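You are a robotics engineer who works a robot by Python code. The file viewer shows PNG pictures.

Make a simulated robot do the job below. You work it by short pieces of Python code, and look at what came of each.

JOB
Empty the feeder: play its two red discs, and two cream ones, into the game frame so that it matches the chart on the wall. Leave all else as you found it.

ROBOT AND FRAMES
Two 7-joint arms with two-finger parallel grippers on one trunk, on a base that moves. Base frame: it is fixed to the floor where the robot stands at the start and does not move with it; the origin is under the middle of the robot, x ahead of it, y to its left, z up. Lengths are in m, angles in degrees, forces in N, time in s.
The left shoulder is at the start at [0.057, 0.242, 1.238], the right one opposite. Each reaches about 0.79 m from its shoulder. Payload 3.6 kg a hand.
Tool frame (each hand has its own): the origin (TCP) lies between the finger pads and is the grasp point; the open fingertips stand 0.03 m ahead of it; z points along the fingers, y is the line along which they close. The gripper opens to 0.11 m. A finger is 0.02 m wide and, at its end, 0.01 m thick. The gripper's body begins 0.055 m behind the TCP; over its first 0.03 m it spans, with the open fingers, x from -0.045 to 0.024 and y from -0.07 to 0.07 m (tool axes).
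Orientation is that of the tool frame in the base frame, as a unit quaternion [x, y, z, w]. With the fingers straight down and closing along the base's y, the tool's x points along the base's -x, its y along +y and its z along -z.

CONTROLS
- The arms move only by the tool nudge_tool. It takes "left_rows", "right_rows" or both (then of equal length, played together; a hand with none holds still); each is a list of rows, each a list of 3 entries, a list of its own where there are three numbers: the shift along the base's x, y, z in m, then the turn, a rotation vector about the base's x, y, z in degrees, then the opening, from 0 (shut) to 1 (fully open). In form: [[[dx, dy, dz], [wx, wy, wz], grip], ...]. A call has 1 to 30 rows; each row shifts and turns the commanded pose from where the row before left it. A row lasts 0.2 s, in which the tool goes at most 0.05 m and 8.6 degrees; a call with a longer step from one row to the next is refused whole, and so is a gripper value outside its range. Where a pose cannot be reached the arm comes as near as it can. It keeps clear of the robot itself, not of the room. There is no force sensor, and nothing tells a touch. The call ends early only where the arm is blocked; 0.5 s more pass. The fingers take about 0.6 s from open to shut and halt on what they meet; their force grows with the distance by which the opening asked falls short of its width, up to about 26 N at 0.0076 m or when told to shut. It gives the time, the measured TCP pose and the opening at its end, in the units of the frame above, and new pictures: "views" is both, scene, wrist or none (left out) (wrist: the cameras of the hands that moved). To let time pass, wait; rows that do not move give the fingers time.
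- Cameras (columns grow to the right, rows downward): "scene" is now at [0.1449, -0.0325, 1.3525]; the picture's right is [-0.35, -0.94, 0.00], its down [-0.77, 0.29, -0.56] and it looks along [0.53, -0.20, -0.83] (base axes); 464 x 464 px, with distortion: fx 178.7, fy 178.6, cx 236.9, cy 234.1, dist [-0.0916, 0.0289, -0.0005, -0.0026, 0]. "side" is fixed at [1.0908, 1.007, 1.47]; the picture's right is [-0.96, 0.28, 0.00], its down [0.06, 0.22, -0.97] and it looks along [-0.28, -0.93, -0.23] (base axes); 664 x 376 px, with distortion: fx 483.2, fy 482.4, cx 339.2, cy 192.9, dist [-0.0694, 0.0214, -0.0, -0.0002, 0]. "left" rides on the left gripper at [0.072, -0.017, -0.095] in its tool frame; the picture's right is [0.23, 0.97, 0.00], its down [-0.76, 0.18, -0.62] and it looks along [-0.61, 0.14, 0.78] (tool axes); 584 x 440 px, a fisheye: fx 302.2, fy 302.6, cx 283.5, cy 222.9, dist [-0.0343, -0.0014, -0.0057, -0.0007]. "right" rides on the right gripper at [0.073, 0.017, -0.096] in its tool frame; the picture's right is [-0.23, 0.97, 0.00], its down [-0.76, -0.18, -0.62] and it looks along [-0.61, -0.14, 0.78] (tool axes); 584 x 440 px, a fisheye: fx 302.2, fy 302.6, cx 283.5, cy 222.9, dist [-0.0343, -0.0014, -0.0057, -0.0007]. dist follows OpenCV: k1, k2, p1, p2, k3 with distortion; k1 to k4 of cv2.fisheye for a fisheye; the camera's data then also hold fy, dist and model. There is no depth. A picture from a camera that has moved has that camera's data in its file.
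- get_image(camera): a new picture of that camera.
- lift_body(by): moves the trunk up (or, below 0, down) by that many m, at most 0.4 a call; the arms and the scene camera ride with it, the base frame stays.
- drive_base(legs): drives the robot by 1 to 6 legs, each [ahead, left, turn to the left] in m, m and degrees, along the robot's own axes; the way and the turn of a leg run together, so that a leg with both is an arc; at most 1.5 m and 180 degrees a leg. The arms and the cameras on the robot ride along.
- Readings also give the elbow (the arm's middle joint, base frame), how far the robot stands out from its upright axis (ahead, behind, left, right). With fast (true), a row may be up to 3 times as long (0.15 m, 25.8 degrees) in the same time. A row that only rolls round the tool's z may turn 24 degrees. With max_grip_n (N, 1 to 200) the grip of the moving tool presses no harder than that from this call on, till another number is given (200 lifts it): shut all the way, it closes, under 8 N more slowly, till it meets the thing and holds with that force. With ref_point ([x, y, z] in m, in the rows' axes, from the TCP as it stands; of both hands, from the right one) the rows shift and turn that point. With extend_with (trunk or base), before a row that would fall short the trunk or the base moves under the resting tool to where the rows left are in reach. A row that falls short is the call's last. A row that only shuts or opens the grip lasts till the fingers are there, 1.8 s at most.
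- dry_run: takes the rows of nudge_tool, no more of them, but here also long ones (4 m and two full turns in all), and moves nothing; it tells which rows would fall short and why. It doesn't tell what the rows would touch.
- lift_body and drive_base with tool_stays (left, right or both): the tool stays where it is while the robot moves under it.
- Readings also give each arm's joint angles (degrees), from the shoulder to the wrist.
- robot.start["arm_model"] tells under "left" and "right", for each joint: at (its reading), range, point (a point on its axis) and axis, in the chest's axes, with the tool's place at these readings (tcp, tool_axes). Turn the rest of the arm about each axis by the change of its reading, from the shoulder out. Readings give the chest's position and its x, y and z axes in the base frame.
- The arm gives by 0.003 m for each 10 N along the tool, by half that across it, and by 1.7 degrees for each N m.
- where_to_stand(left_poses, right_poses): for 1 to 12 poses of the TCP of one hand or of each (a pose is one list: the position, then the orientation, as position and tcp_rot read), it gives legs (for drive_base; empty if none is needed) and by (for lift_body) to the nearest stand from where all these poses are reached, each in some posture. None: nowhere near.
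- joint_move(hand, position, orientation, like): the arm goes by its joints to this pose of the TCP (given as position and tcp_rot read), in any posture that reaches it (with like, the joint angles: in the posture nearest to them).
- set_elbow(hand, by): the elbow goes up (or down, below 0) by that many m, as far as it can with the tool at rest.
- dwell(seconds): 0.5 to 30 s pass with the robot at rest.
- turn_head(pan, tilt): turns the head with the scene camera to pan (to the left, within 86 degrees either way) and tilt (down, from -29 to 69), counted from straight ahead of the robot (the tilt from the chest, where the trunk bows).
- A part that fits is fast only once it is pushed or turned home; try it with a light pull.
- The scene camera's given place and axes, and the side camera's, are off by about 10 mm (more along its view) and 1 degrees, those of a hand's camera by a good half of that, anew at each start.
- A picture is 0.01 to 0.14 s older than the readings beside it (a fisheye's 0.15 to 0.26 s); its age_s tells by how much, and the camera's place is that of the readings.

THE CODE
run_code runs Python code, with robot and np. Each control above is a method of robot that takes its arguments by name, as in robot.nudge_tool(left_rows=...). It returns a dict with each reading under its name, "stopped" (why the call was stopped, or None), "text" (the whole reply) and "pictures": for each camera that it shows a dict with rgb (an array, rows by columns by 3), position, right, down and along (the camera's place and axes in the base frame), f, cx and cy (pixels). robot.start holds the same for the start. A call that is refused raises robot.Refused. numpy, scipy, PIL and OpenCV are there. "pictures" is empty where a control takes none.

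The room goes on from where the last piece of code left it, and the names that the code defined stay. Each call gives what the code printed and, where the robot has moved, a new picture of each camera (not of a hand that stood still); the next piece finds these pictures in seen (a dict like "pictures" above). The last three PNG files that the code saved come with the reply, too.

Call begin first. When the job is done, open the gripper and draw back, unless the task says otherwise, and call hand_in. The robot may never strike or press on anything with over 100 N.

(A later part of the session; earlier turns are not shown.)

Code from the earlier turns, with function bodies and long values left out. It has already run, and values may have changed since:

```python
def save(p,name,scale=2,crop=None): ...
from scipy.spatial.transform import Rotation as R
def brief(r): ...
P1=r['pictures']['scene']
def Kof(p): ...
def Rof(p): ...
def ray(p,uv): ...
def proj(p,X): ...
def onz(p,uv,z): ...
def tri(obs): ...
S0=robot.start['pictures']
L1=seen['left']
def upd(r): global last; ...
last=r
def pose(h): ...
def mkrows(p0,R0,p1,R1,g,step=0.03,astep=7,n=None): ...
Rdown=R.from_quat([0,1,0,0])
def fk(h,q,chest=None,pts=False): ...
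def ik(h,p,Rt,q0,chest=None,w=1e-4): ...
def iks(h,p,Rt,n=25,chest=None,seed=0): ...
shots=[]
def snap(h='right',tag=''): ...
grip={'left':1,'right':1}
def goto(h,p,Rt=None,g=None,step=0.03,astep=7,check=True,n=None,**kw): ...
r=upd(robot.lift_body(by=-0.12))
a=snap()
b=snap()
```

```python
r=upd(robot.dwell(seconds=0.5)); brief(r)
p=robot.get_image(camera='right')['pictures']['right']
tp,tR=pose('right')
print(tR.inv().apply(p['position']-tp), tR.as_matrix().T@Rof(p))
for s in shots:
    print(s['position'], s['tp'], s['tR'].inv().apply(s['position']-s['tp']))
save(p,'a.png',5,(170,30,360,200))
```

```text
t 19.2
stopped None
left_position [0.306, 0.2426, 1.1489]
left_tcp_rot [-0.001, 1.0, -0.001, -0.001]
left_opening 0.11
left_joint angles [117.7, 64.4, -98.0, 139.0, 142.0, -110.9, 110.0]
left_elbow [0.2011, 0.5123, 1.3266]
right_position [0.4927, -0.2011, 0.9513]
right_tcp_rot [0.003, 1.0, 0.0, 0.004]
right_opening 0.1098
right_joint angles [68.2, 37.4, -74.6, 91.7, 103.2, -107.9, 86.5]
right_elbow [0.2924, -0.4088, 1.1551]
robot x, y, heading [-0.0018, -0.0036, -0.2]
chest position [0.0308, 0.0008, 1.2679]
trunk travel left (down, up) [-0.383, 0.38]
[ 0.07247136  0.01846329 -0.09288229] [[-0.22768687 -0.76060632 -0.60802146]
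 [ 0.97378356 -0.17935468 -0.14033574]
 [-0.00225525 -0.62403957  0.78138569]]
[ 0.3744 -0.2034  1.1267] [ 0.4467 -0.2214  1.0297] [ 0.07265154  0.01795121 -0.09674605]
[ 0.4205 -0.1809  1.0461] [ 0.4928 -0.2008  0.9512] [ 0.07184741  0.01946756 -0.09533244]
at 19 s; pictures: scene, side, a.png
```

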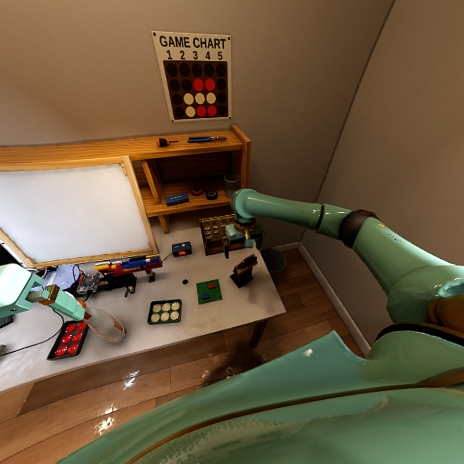

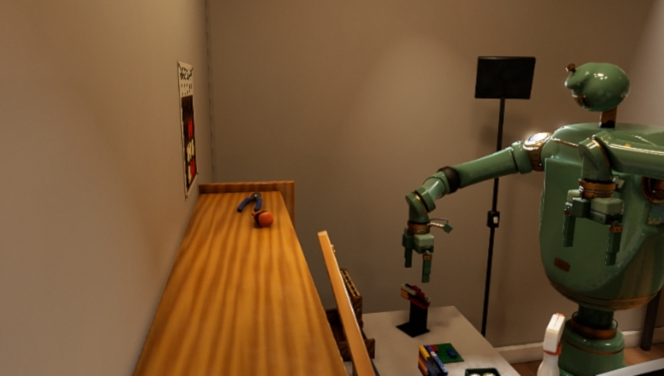

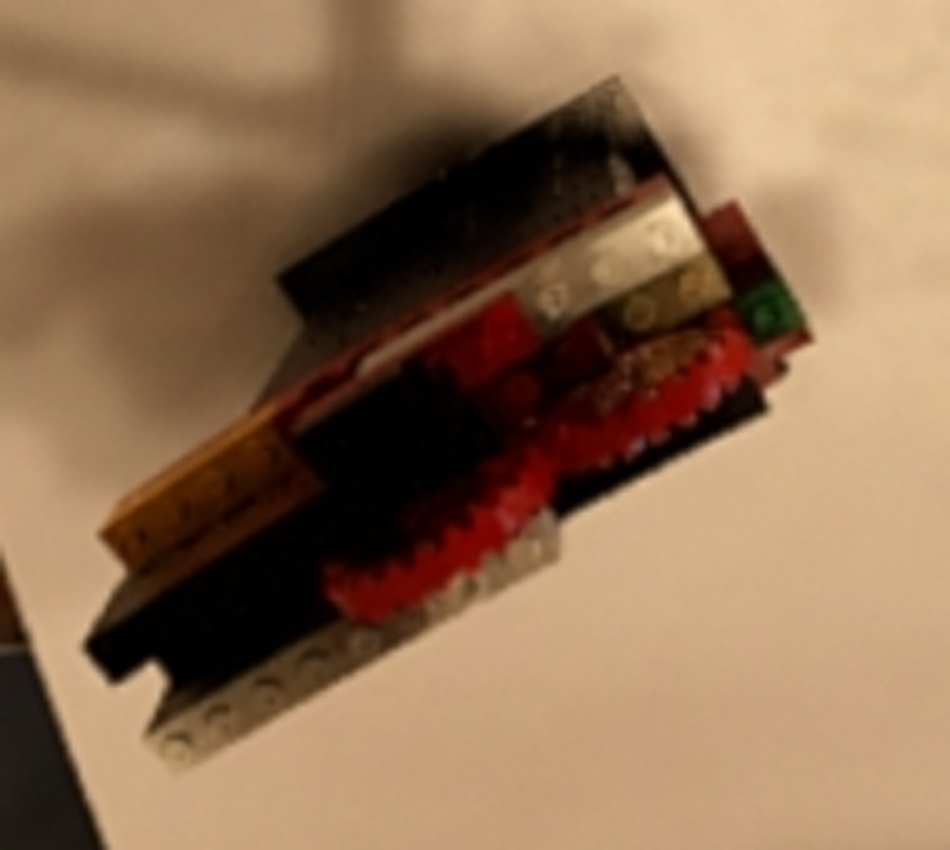

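```python
cmd={h:pose(h) for h in ['left','right']}
cmd['right']=(np.array([0.4927,-0.2008,0.951]),R.from_quat([0.002,1,0,0.003]))
resid=[]
def Rz(a): return R.from_euler('z',a,degrees=True)
def Rt(yaw=0,pitch=0,roll=0):
    # yaw about world z; pitch about tool y ; roll about tool x
    return Rz(yaw)*Rdown*R.from_euler('y',pitch,degrees=True)*R.from_euler('x',roll,degrees=True)
def goto(h,p=None,Rg=None,g=None,step=0.03,astep=7,check=True,n=None,quiet=False,hold=0,**kw):
    p0,R0=cmd[h]
    if p is None: p=p0
    p=np.array(p,float)
    if Rg is None: Rg=R0
    if g is None: g=grip[h]
    rows=mkrows(p0,R0,p,Rg,g,step,astep,n)+[[[0,0,0],[0,0,0],g]]*hold
    while rows:
        part,rows=rows[:30],rows[30:]
        if check:
            d=robot.dry_run(**{h+'_rows':part})['text']
            if 'every row is in reach' not in d: raise RuntimeError(d)
        r=upd(robot.nudge_tool(**{h+'_rows':part},views='none',**kw)); grip[h]=g
        if r['stopped']:
            cmd[h]=pose(h); raise RuntimeError(r['text'])
        pc,Rc=cmd[h]
        for w in part: pc=pc+np.array(w[0]); Rc=R.from_rotvec(w[1],degrees=True)*Rc
        cmd[h]=(pc,Rc)
    a,b=pose(h); e=(a-p)*1000; ea=(b*Rg.inv()).as_rotvec(degrees=True); resid.append((h,e,ea))
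    if not quiet: print(h,'at',a,'err',e.round(1),'ang',ea.round(2),'open',r[h+'_opening'],'q',np.round(r[h+'_joint angles']).astype(int).tolist(),'chest',r['chest position'])
    return r
def snap(h='right',tag=''):
    r=upd(robot.dwell(seconds=0.5))
    p=dict(robot.get_image(camera=h)['pictures'][h])
    p['tp'],p['tR']=pose(h); p['h']=h; p['tag']=tag; p['open']=last[h+'_opening']; p['cp'],p['cR']=cmd[h]
    p['nom']={k:p[k].copy() for k in ['position','right','down','along']}
    shots.append(p); print('shot',len(shots)-1,'err',((p['tp']-p['cp'])*1000).round(1),(p['tR']*p['cR'].inv()).as_rotvec(degrees=True).round(2)); return p
shots=[]
snap()
goto('right',[0.47,-0.16,0.95],Rt(-30)); a=snap()
goto('right',[0.475,-0.16,0.93],Rt(-56)); b=snap()
save(a,'a.png',2);save(b,'b.png',2)
```

```text
shot 0 err [ 0.1 -0.3  0.3] [ 0.   -0.11 -0.11]
right at [ 0.47   -0.1583  0.947 ] err [ 0.   1.7 -3. ] ang [-0.14 -0.08 -0.27] open 0.1098 q [70, 34, -80, 96, 103, -107, 124] chest [0.0309, 0.0009, 1.2679]
shot 1 err [-0.   1.7 -3. ] [-0.14 -0.08 -0.13]
right at [ 0.4768 -0.1578  0.9284] err [ 1.8  2.2 -1.6] ang [ 0.26 -0.01 -0.05] open 0.1098 q [70, 33, -82, 92, 101, -102, 146] chest [0.0307, 0.0007, 1.268]
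shot 2 err [ 1.8  2.2 -1.5] [ 0.26 -0.01 -0.05]
at 23 s; pictures: scene, right, side, a.png, b.png
```

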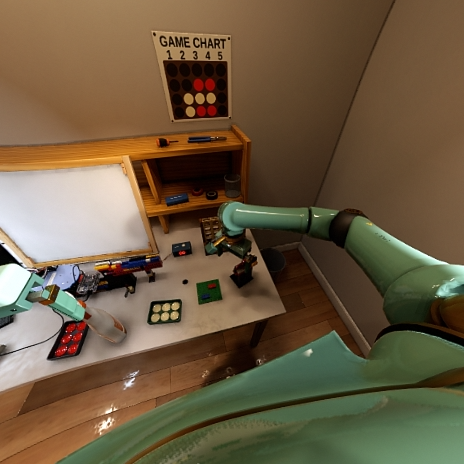

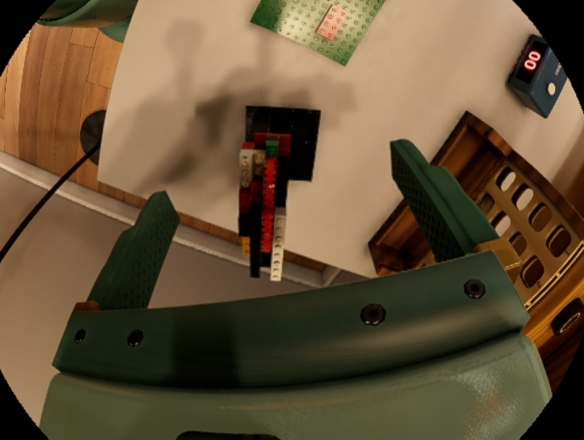

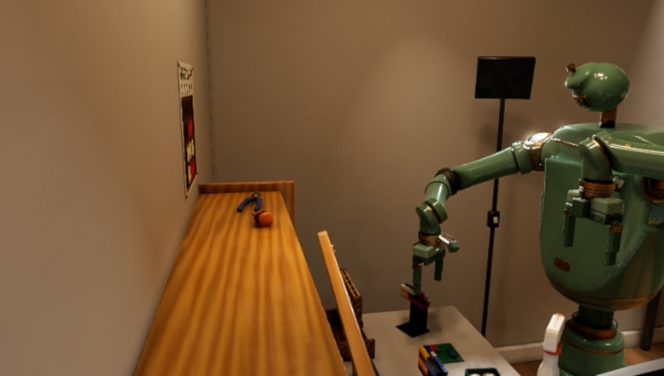

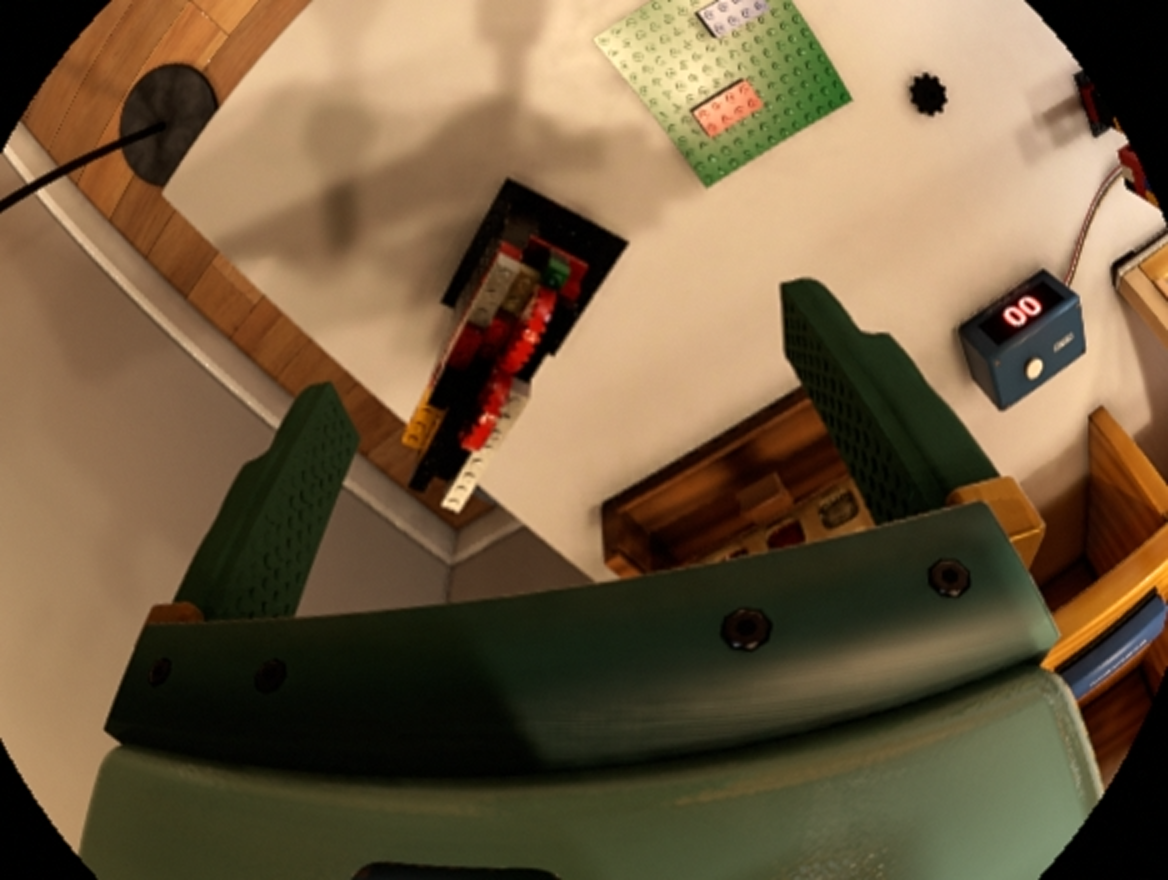

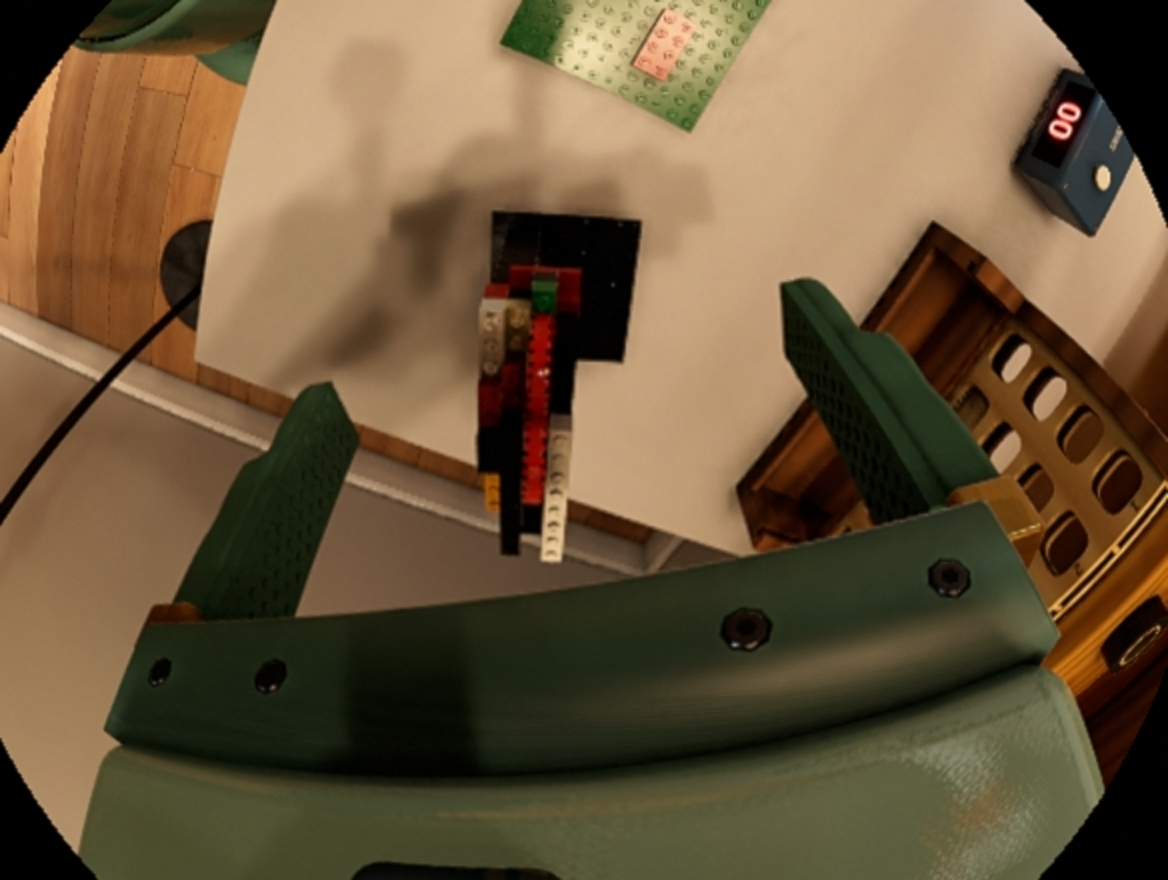

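```python
CT={'right':np.array([0.073,0.017,-0.096]),'left':np.array([0.072,-0.017,-0.095])}
def viewpose(target,yaw,pitch,dist,off=0.0,h='right'):
    # target on the ray from camera through point (0,0,off+0.03) of tool
    Rg=Rt(yaw,pitch)
    d=np.array([0,0,0.03+off])-CT[h]; d/=np.linalg.norm(d)
    x=CT[h]+d*dist
    return np.array(target)-Rg.apply(x),Rg
F=np.array([0.497,-0.195,0.85])
print(Rt(0,-30).apply([0,0,1]))
for yaw,pitch,dist in [(34,-35,0.22),(34,0,0.24),(80,0,0.24),(124,0,0.24),(124,-25,0.24)]:
    p,Rg=viewpose(F,yaw,pitch,dist); q,e=ik('right',p,Rg,last['right_joint angles']); print(yaw,pitch,p.round(3),(p+Rg.apply(CT['right'])).round(3),q.round(),round(e,4))
```

```text
[ 0.5        0.        -0.8660254]
34 -35 [ 0.423 -0.235  0.905] [ 0.318 -0.285  0.942] [ 64.  65. -96. 119.  47. -45.  54.] 0.0
34 0 [ 0.452 -0.212  0.96 ] [ 0.382 -0.239  1.056] [  66.   44.  -74.  103.  105. -110.   58.] 0.0
80 0 [ 0.478 -0.239  0.96 ] [ 0.449 -0.308  1.056] [  64.   43.  -68.   96.  105. -113.    5.] 0.0
124 0 [ 0.514 -0.24   0.96 ] [ 0.541 -0.31   1.056] [ 58.  15. -92.   2. 164. -46. 172.] 0.3299
124 -25 [ 0.538 -0.275  0.93 ] [ 0.583 -0.373  0.986] [  69.   34.  -70.   51.  129. -109.  -76.] 0.0
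at 23 s; pictures: none, as the robot has not moved
```

```python
goto('right',[0.46,-0.19,0.97],Rt(-20))
p,Rg=viewpose(F,34,0,0.24); goto('right',p,Rg); a=snap()
p,Rg=viewpose(F,34,-40,0.21); goto('right',p,Rg); b=snap()
save(a,'a.png',2);save(b,'b.png',2)
u,v=proj(b,F).astype(int); save(b,'c.png',6,(u-90,v-80,u+90,v+70))
```

```text
right at [ 0.4604 -0.188   0.9697] err [ 0.4  2.  -0.3] ang [ 0.11 -0.02 -0.15] open 0.1098 q [72, 40, -79, 101, 107, -108, 114] chest [0.0307, 0.0006, 1.2679]
right at [ 0.4529 -0.2111  0.9595] err [ 0.5  0.9 -0.8] ang [ 0.29 -0.15  0.3 ] open 0.1098 q [65, 43, -72, 103, 104, -111, 58] chest [0.0292, 0.0001, 1.2704]
shot 3 err [ 0.3  1.2 -1. ] [ 0.18 -0.19  0.08]
right at [ 0.4292 -0.2322  0.8944] err [ 1.4  0.6 -0. ] ang [ 0.1  -0.25  0.3 ] open 0.1098 q [30, 61, -59, 117, 47, -46, 39] chest [0.0292, 0.0002, 1.2704]
shot 4 err [ 1.   0.3 -0.4] [ 0.05 -0.11  0.28]
at 30 s; pictures: scene, right, side, a.png, b.png, c.png
```

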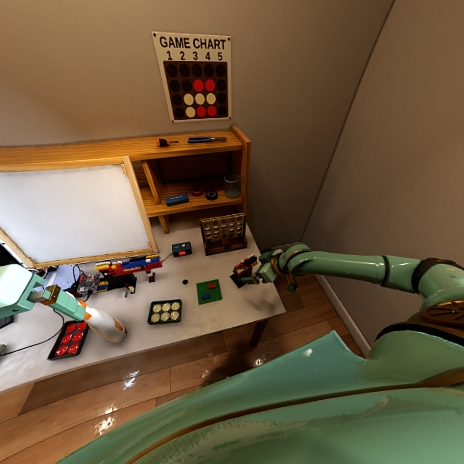

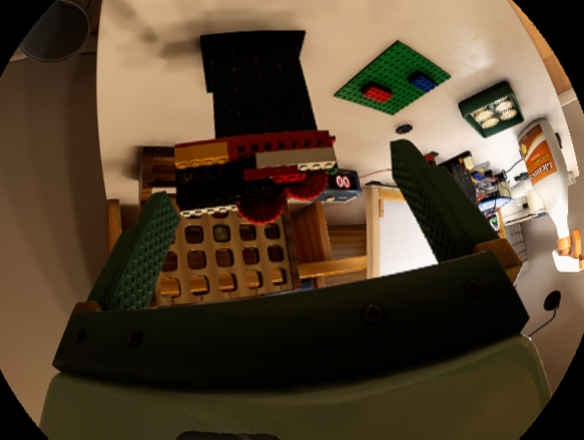

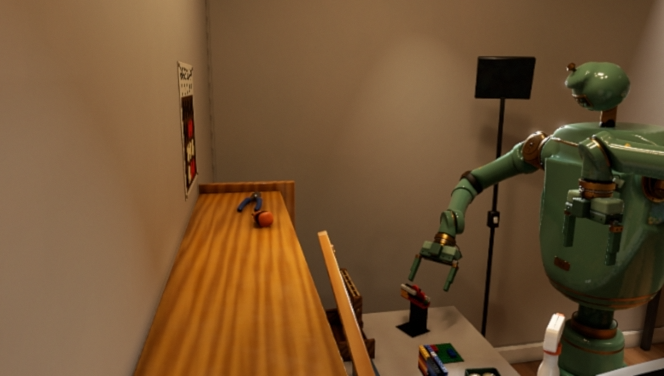

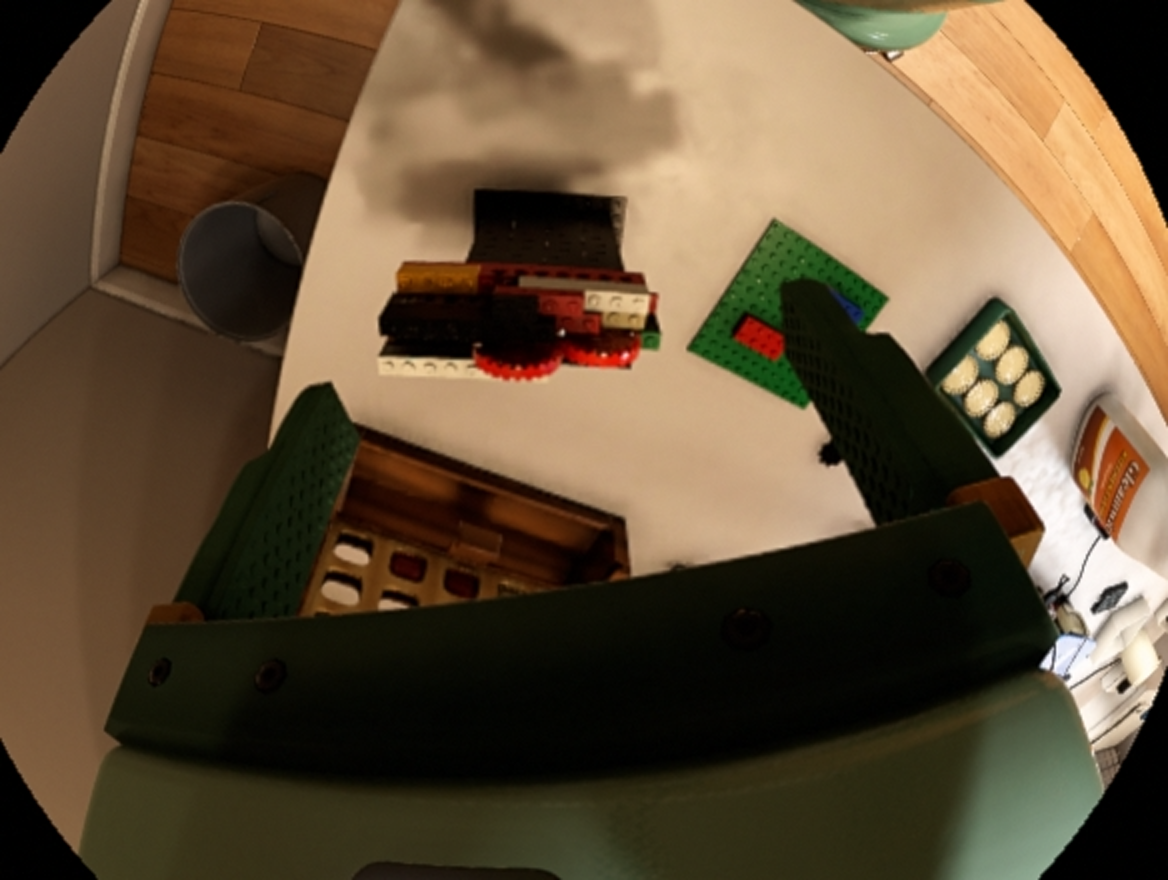

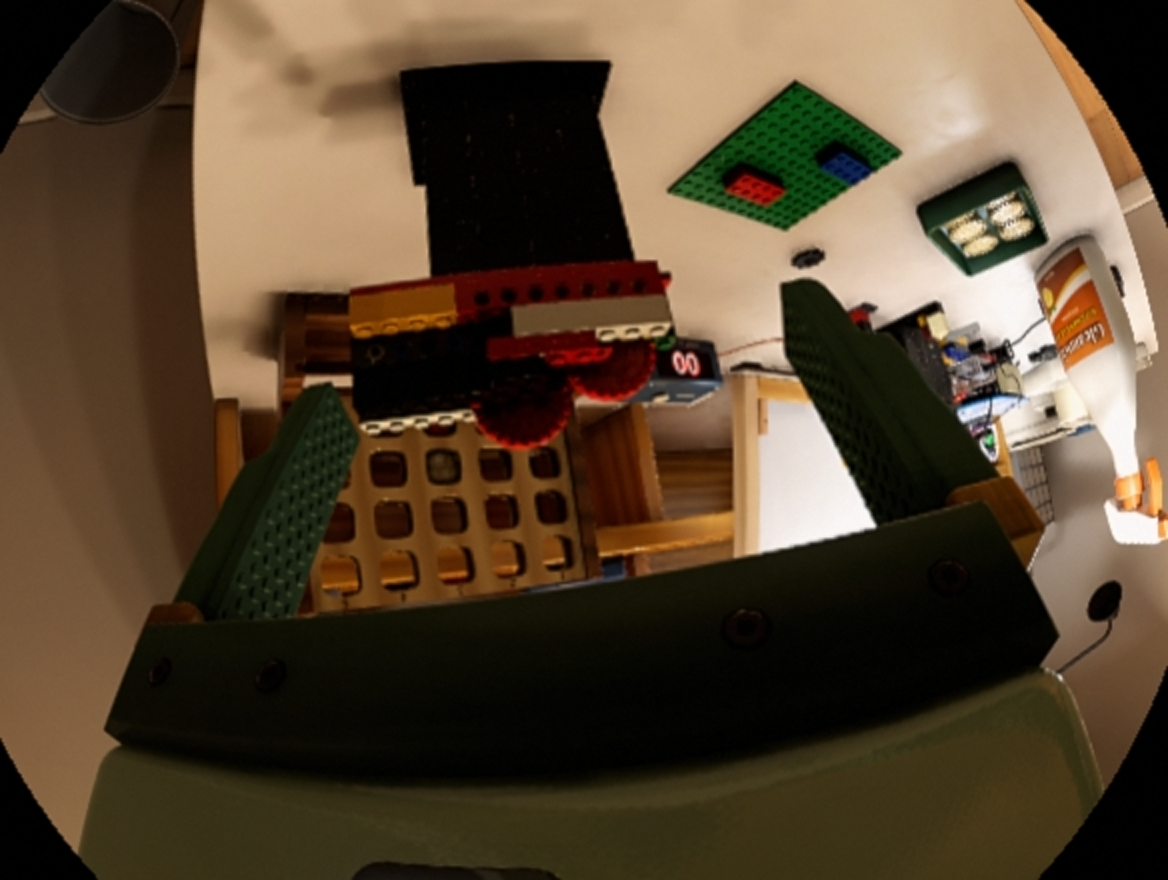

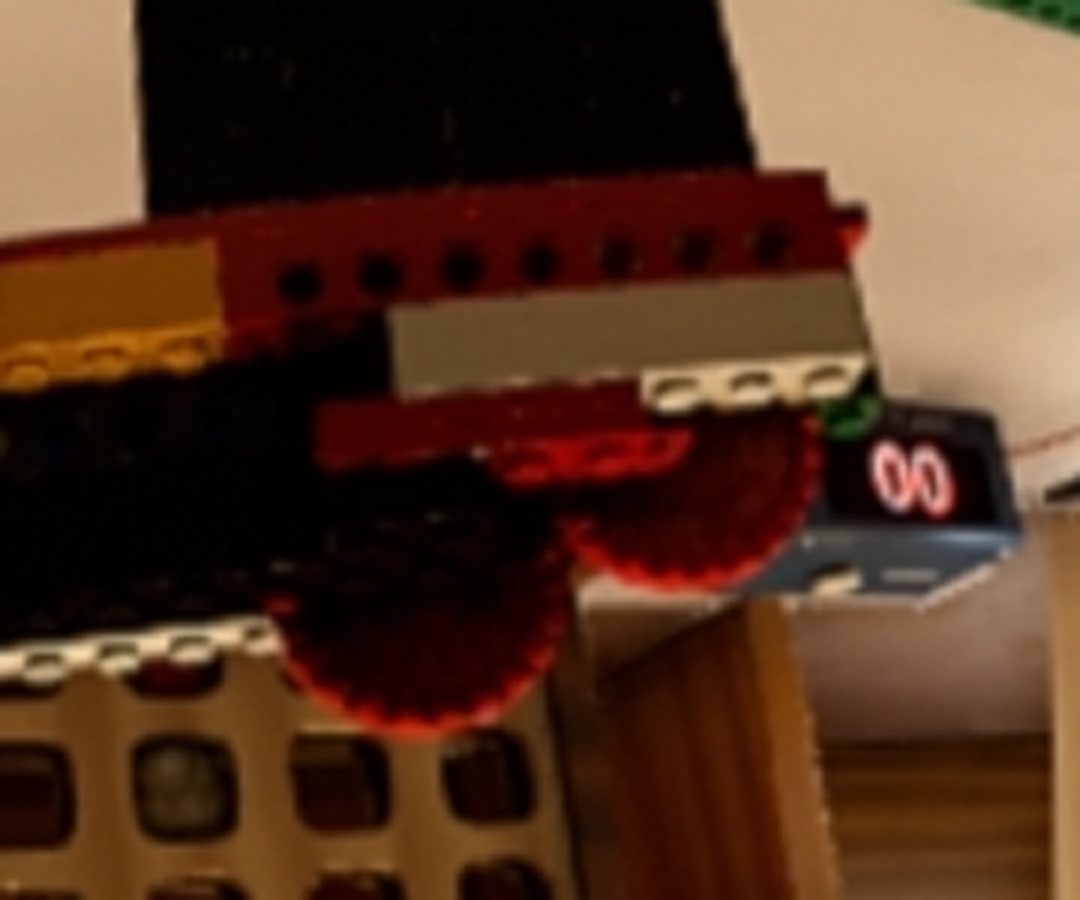

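```python
p,Rg=viewpose(F,34,0,0.24); goto('right',p,Rg)
p,Rg=viewpose(F,80,0,0.24); goto('right',p,Rg); a=snap()
p,Rg=viewpose(F,124,0,0.215); goto('right',p,Rg); b=snap()
p,Rg=viewpose(F,175,-10,0.23); print(p); goto('right',p,Rg); c=snap()
save(a,'a.png',2);save(b,'b.png',2);save(c,'c.png',2)
```

```text
right at [ 0.4543 -0.2101  0.9592] err [ 1.9  1.9 -1.1] ang [ 0.15  0.29 -0.17] open 0.1098 q [65, 43, -72, 102, 105, -112, 58] chest [0.0293, 0.0002, 1.2704]
right at [ 0.4784 -0.2386  0.9603] err [0.1 0.3 0. ] ang [ 0.16 -0.01  0.02] open 0.1098 q [62, 43, -65, 96, 105, -115, 6] chest [0.0317, -0.0003, 1.268]
shot 5 err [-0.2  0.3  0. ] [-0.    0.   -0.14]
right at [ 0.5113 -0.2258  0.9385] err [ 1.8  1.9 -0.3] ang [-0.15  0.21  0.21] open 0.1098 q [60, 35, -62, 85, 100, -115, -44] chest [0.0315, -0.0003, 1.268]
shot 6 err [ 1.6  1.9 -0.3] [-0.15  0.21  0.05]
[ 0.55448118 -0.20973559  0.94291459]
right at [ 0.5556 -0.2074  0.941 ] err [ 1.1  2.3 -1.9] ang [-0.08  0.23  0.06] open 0.1098 q [67, 20, -58, 56, 106, -124, -103] chest [0.0315, -0.0003, 1.268]
shot 7 err [ 1.2  2.6 -1.8] [-0.09  0.23 -0.05]
at 38 s; pictures: scene, right, side, a.png, b.png, c.png
```

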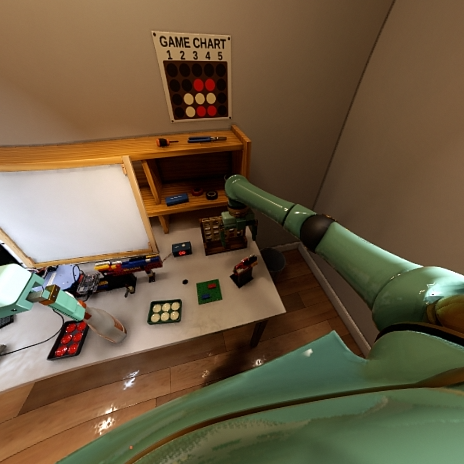

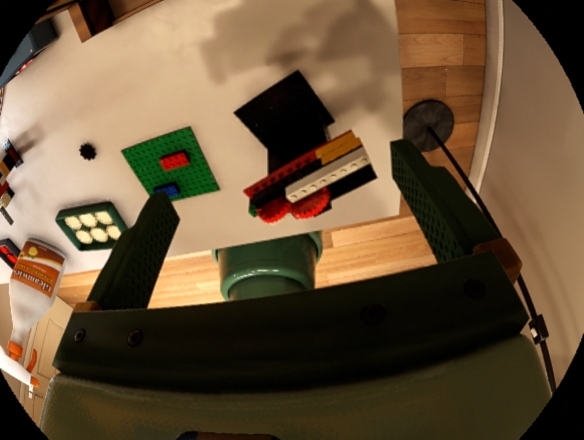

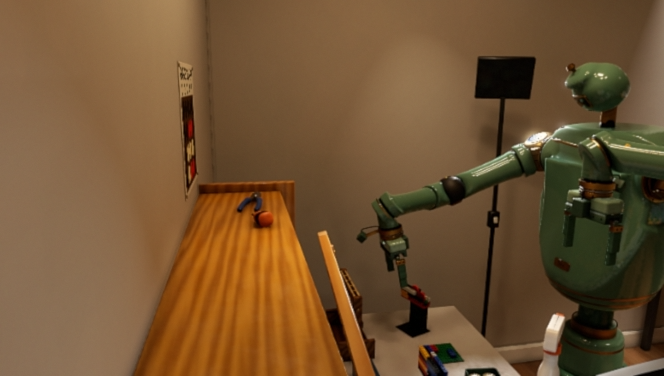

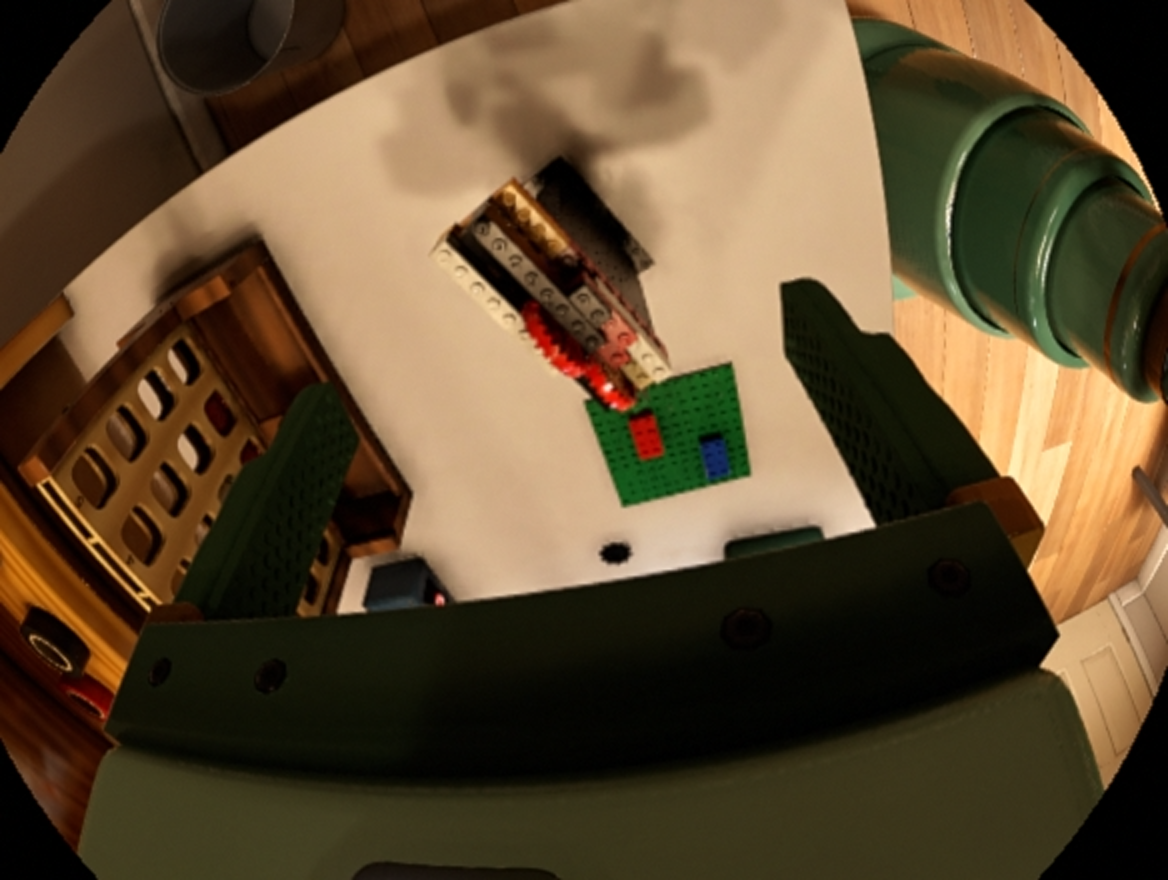

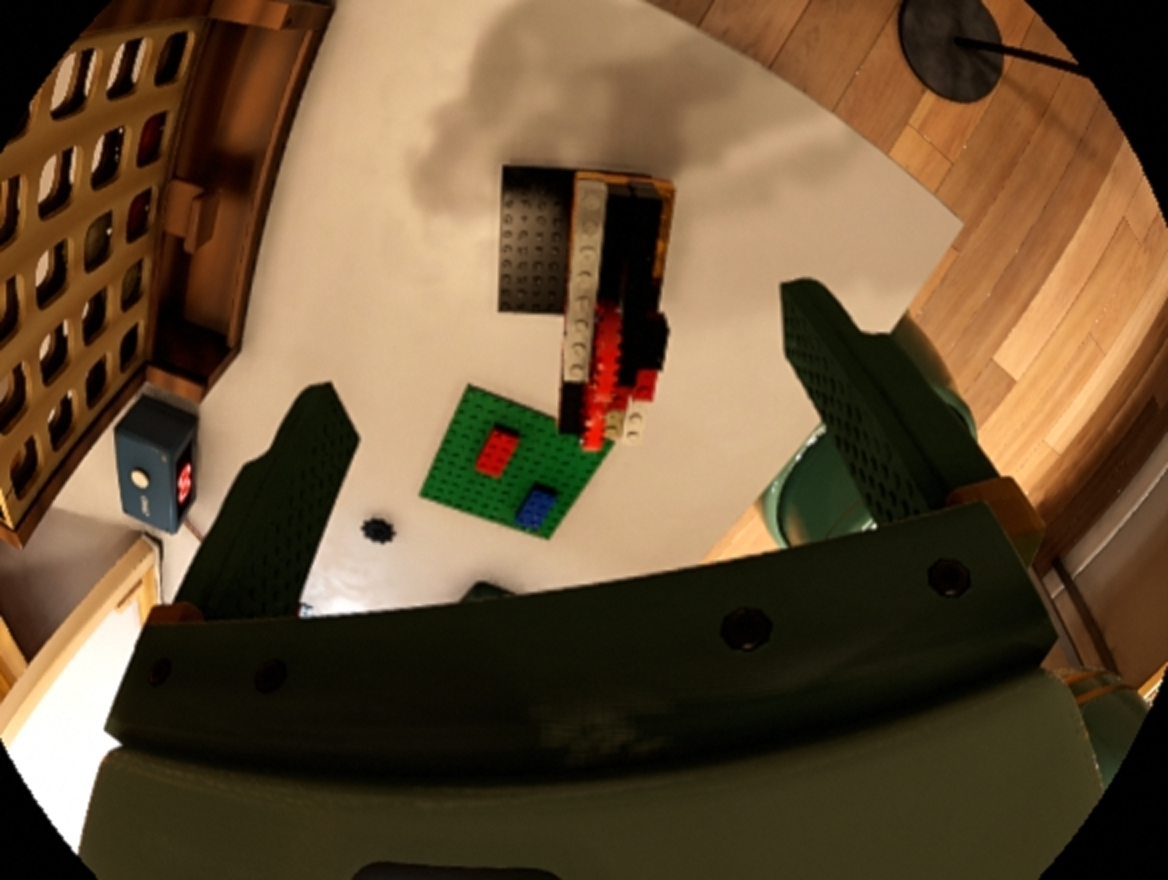

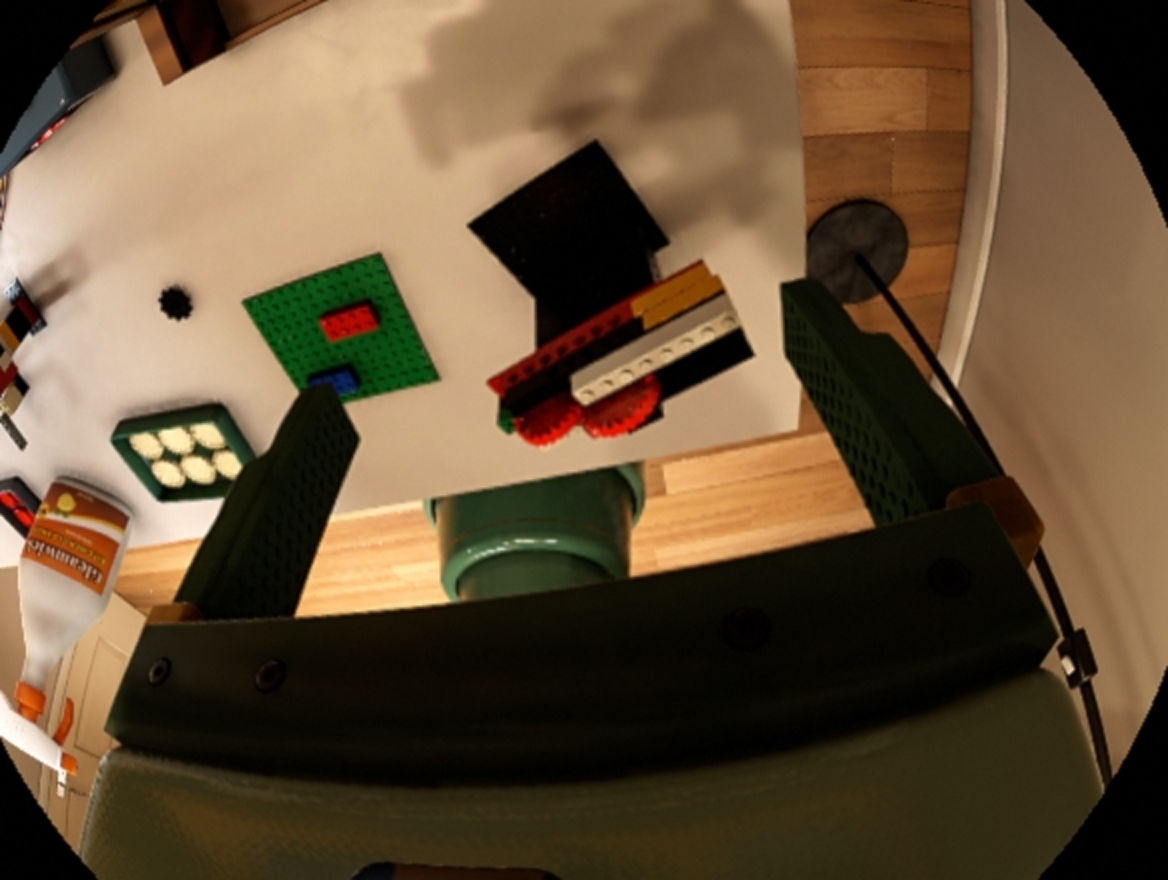

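```python
goto('right',[0.52,-0.16,0.98],Rt(130))
goto('right',[0.48,0.0,0.93],Rt(90)); a=snap()
goto('right',[0.46,0.08,0.86],Rt(80)); b=snap()
goto('right',[0.43,0.10,0.86],Rt(10)); c=snap()
save(a,'a.png',2);save(b,'b.png',2);save(c,'c.png',2)
```

```text
right at [ 0.5197 -0.1564  0.9785] err [-0.3  3.6 -1.5] ang [ 0.1  -0.05  0.05] open 0.1098 q [68, 27, -66, 83, 106, -120, -40] chest [0.0316, -0.0001, 1.268]
right at [0.4809 0.0024 0.9293] err [ 0.9  2.4 -0.7] ang [-0.24  0.08 -0.16] open 0.1098 q [66, 5, -76, 73, 96, -112, 10] chest [0.0306, 0.0004, 1.2693]
shot 8 err [ 1.1  2.5 -0.3] [ 0.08 -0.08  0.16]
right at [0.459  0.0836 0.8594] err [-1.   3.6 -0.6] ang [-0.47  0.2   0.18] open 0.1098 q [61, -11, -79, 51, 84, -99, 12] chest [0.0306, 0.0004, 1.2693]
shot 9 err [-0.7  2.9 -1.5] [-0.15  0.18  0.34]
right at [0.4302 0.1022 0.8589] err [ 0.2  2.2 -1.1] ang [-0.02  0.23 -0.24] open 0.1098 q [57, -12, -76, 56, 80, -104, 87] chest [0.0306, 0.0005, 1.2693]
shot 10 err [ 0.2  2.2 -1. ] [-0.02  0.23 -0.13]
at 47 s; pictures: scene, right, side, a.png, b.png, c.png
```

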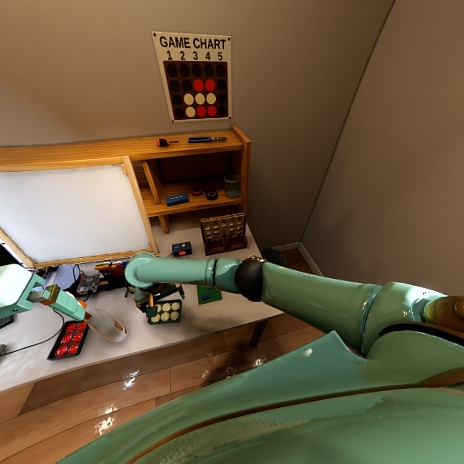

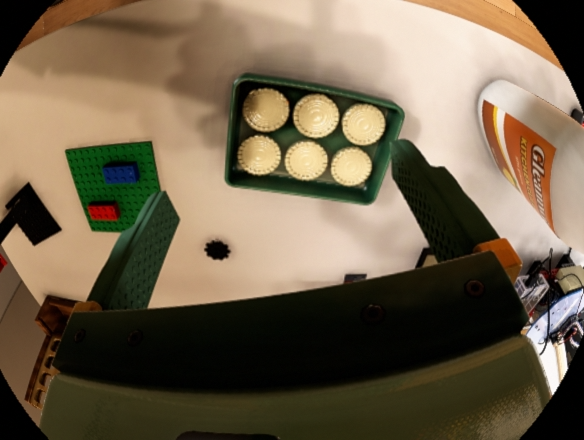

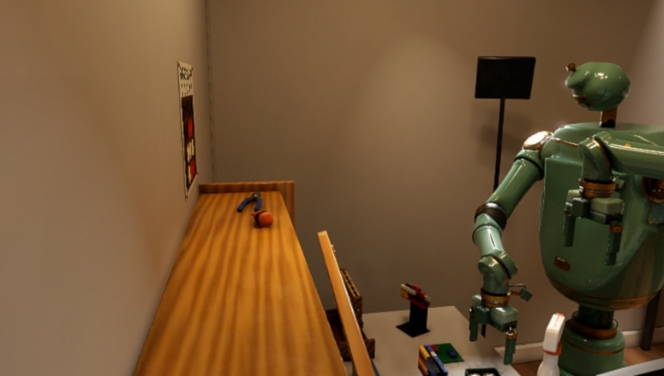

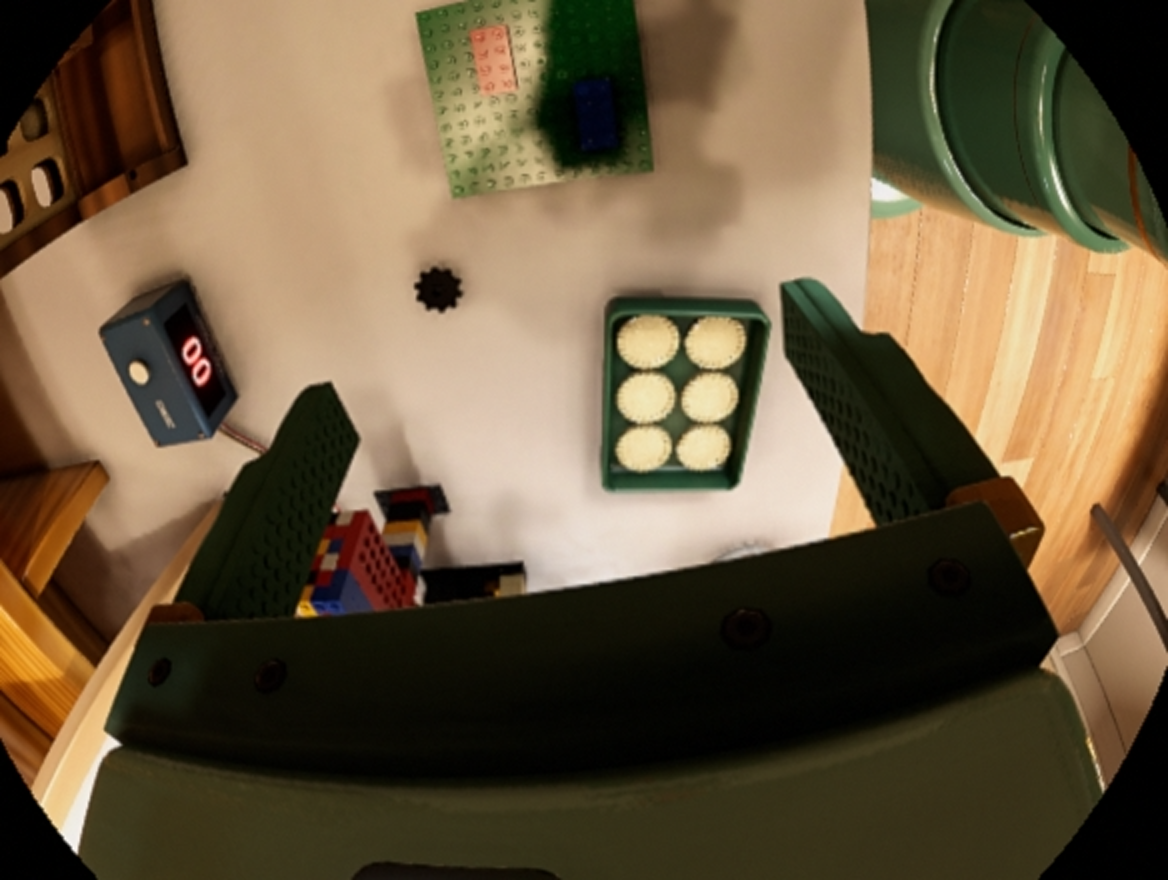

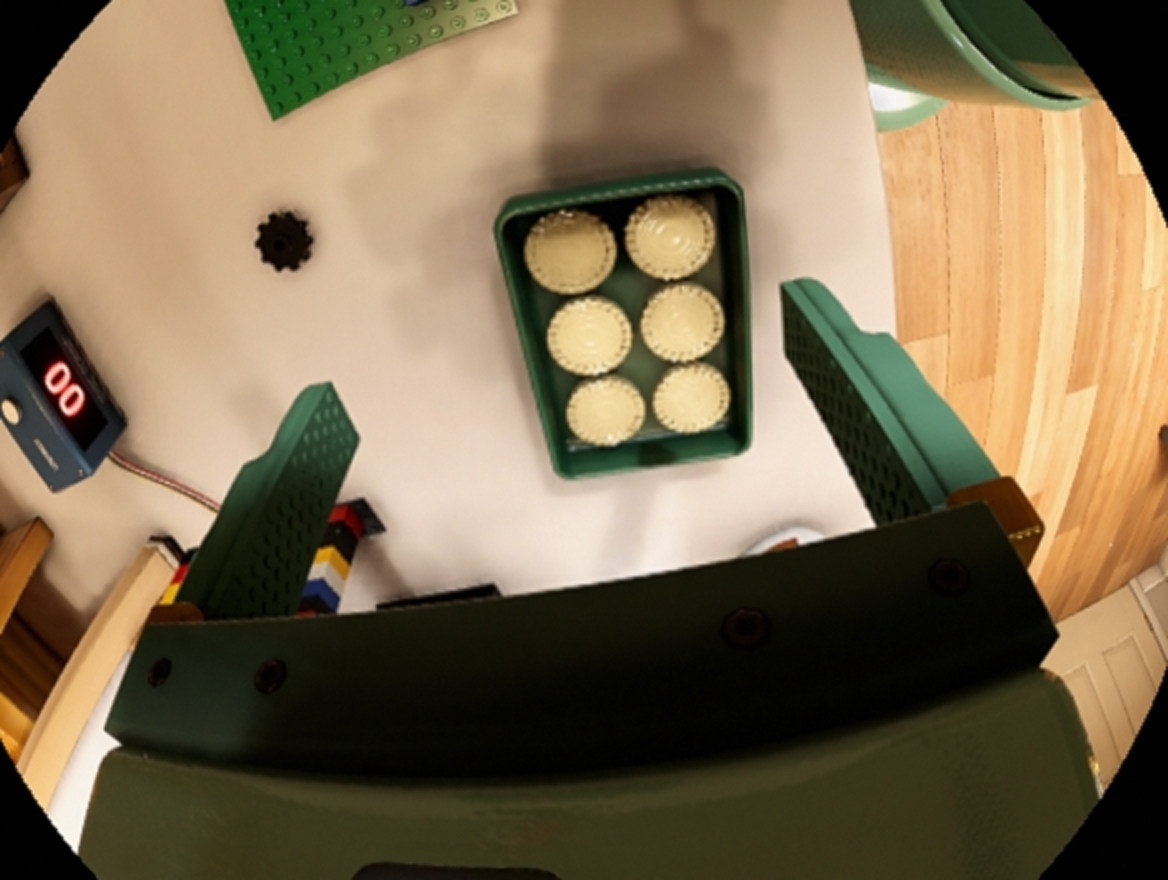

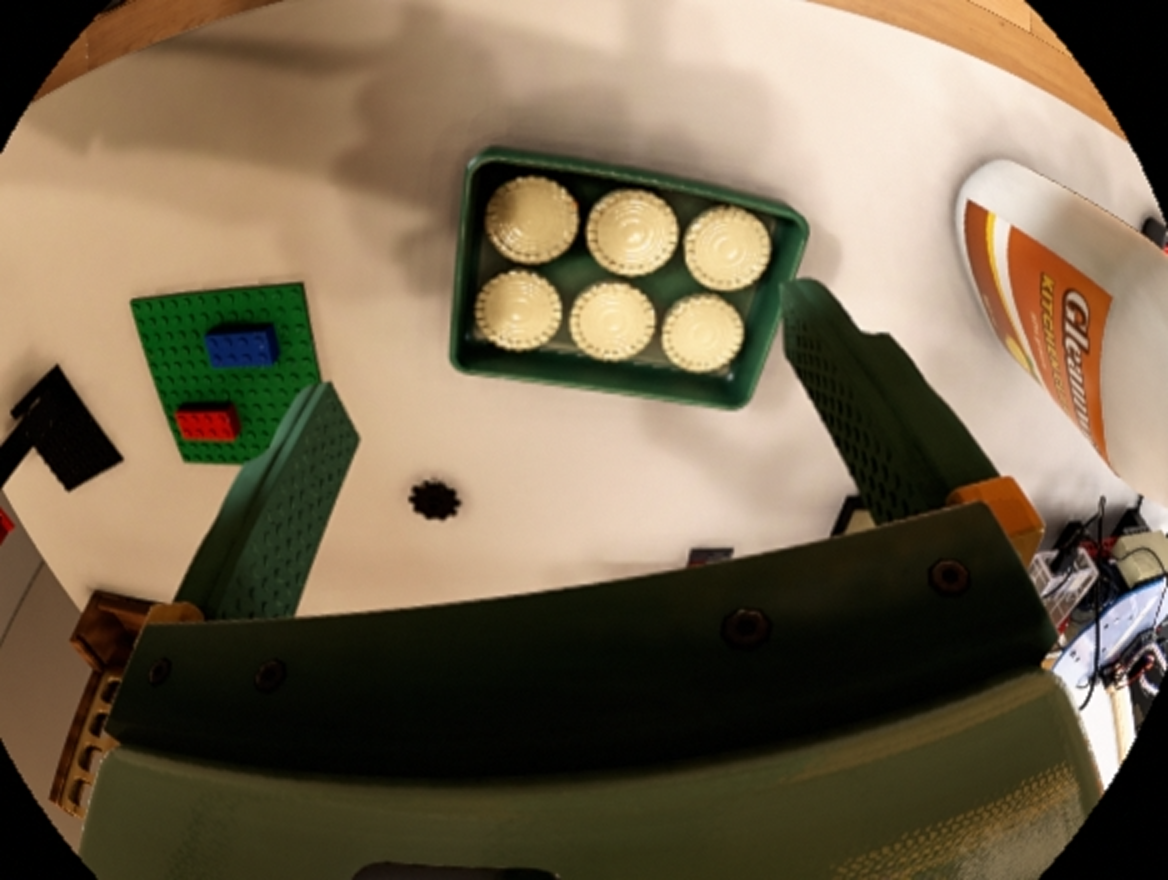

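```python
goto('right',[0.46,0.03,0.98],Rt(10))
goto('right',[0.58,-0.16,1.0],Rt(0,-20)); a=snap()
for p,Rg in [([0.66,-0.18,0.99],Rt(0,-10)),([0.70,-0.22,0.99],Rt(84)),([0.715,-0.14,0.955],Rt(84))]:
    q,e=ik('right',np.array(p),Rg,last['right_joint angles']); print(q.round(),e)
save(a,'a.png',2)
```

```text
right at [0.4605 0.0312 0.9772] err [ 0.5  1.2 -2.8] ang [ 0.11  0.01 -0.02] open 0.1098 q [68, 2, -72, 78, 103, -123, 102] chest [0.0304, 0.0002, 1.2687]
right at [ 0.5804 -0.1569  0.9994] err [ 0.4  3.1 -0.6] ang [ 0.21 -0.04  0.15] open 0.1098 q [65, 26, -60, 85, 80, -107, 82] chest [0.0314, 0.0007, 1.2686]
shot 11 err [ 0.3  3.  -0.8] [ 0.21 -0.04  0.15]
[  76.    9.  -57.   38.   82. -100.   53.] 2.1930834181237192e-07
[ 84.   2. -52.  11.  81. -98. -48.] 0.044671994474346506
[ 82.  -4. -65.  11.  88. -90. -44.] 0.06830243345528733
at 51 s; pictures: scene, right, side, a.png
```

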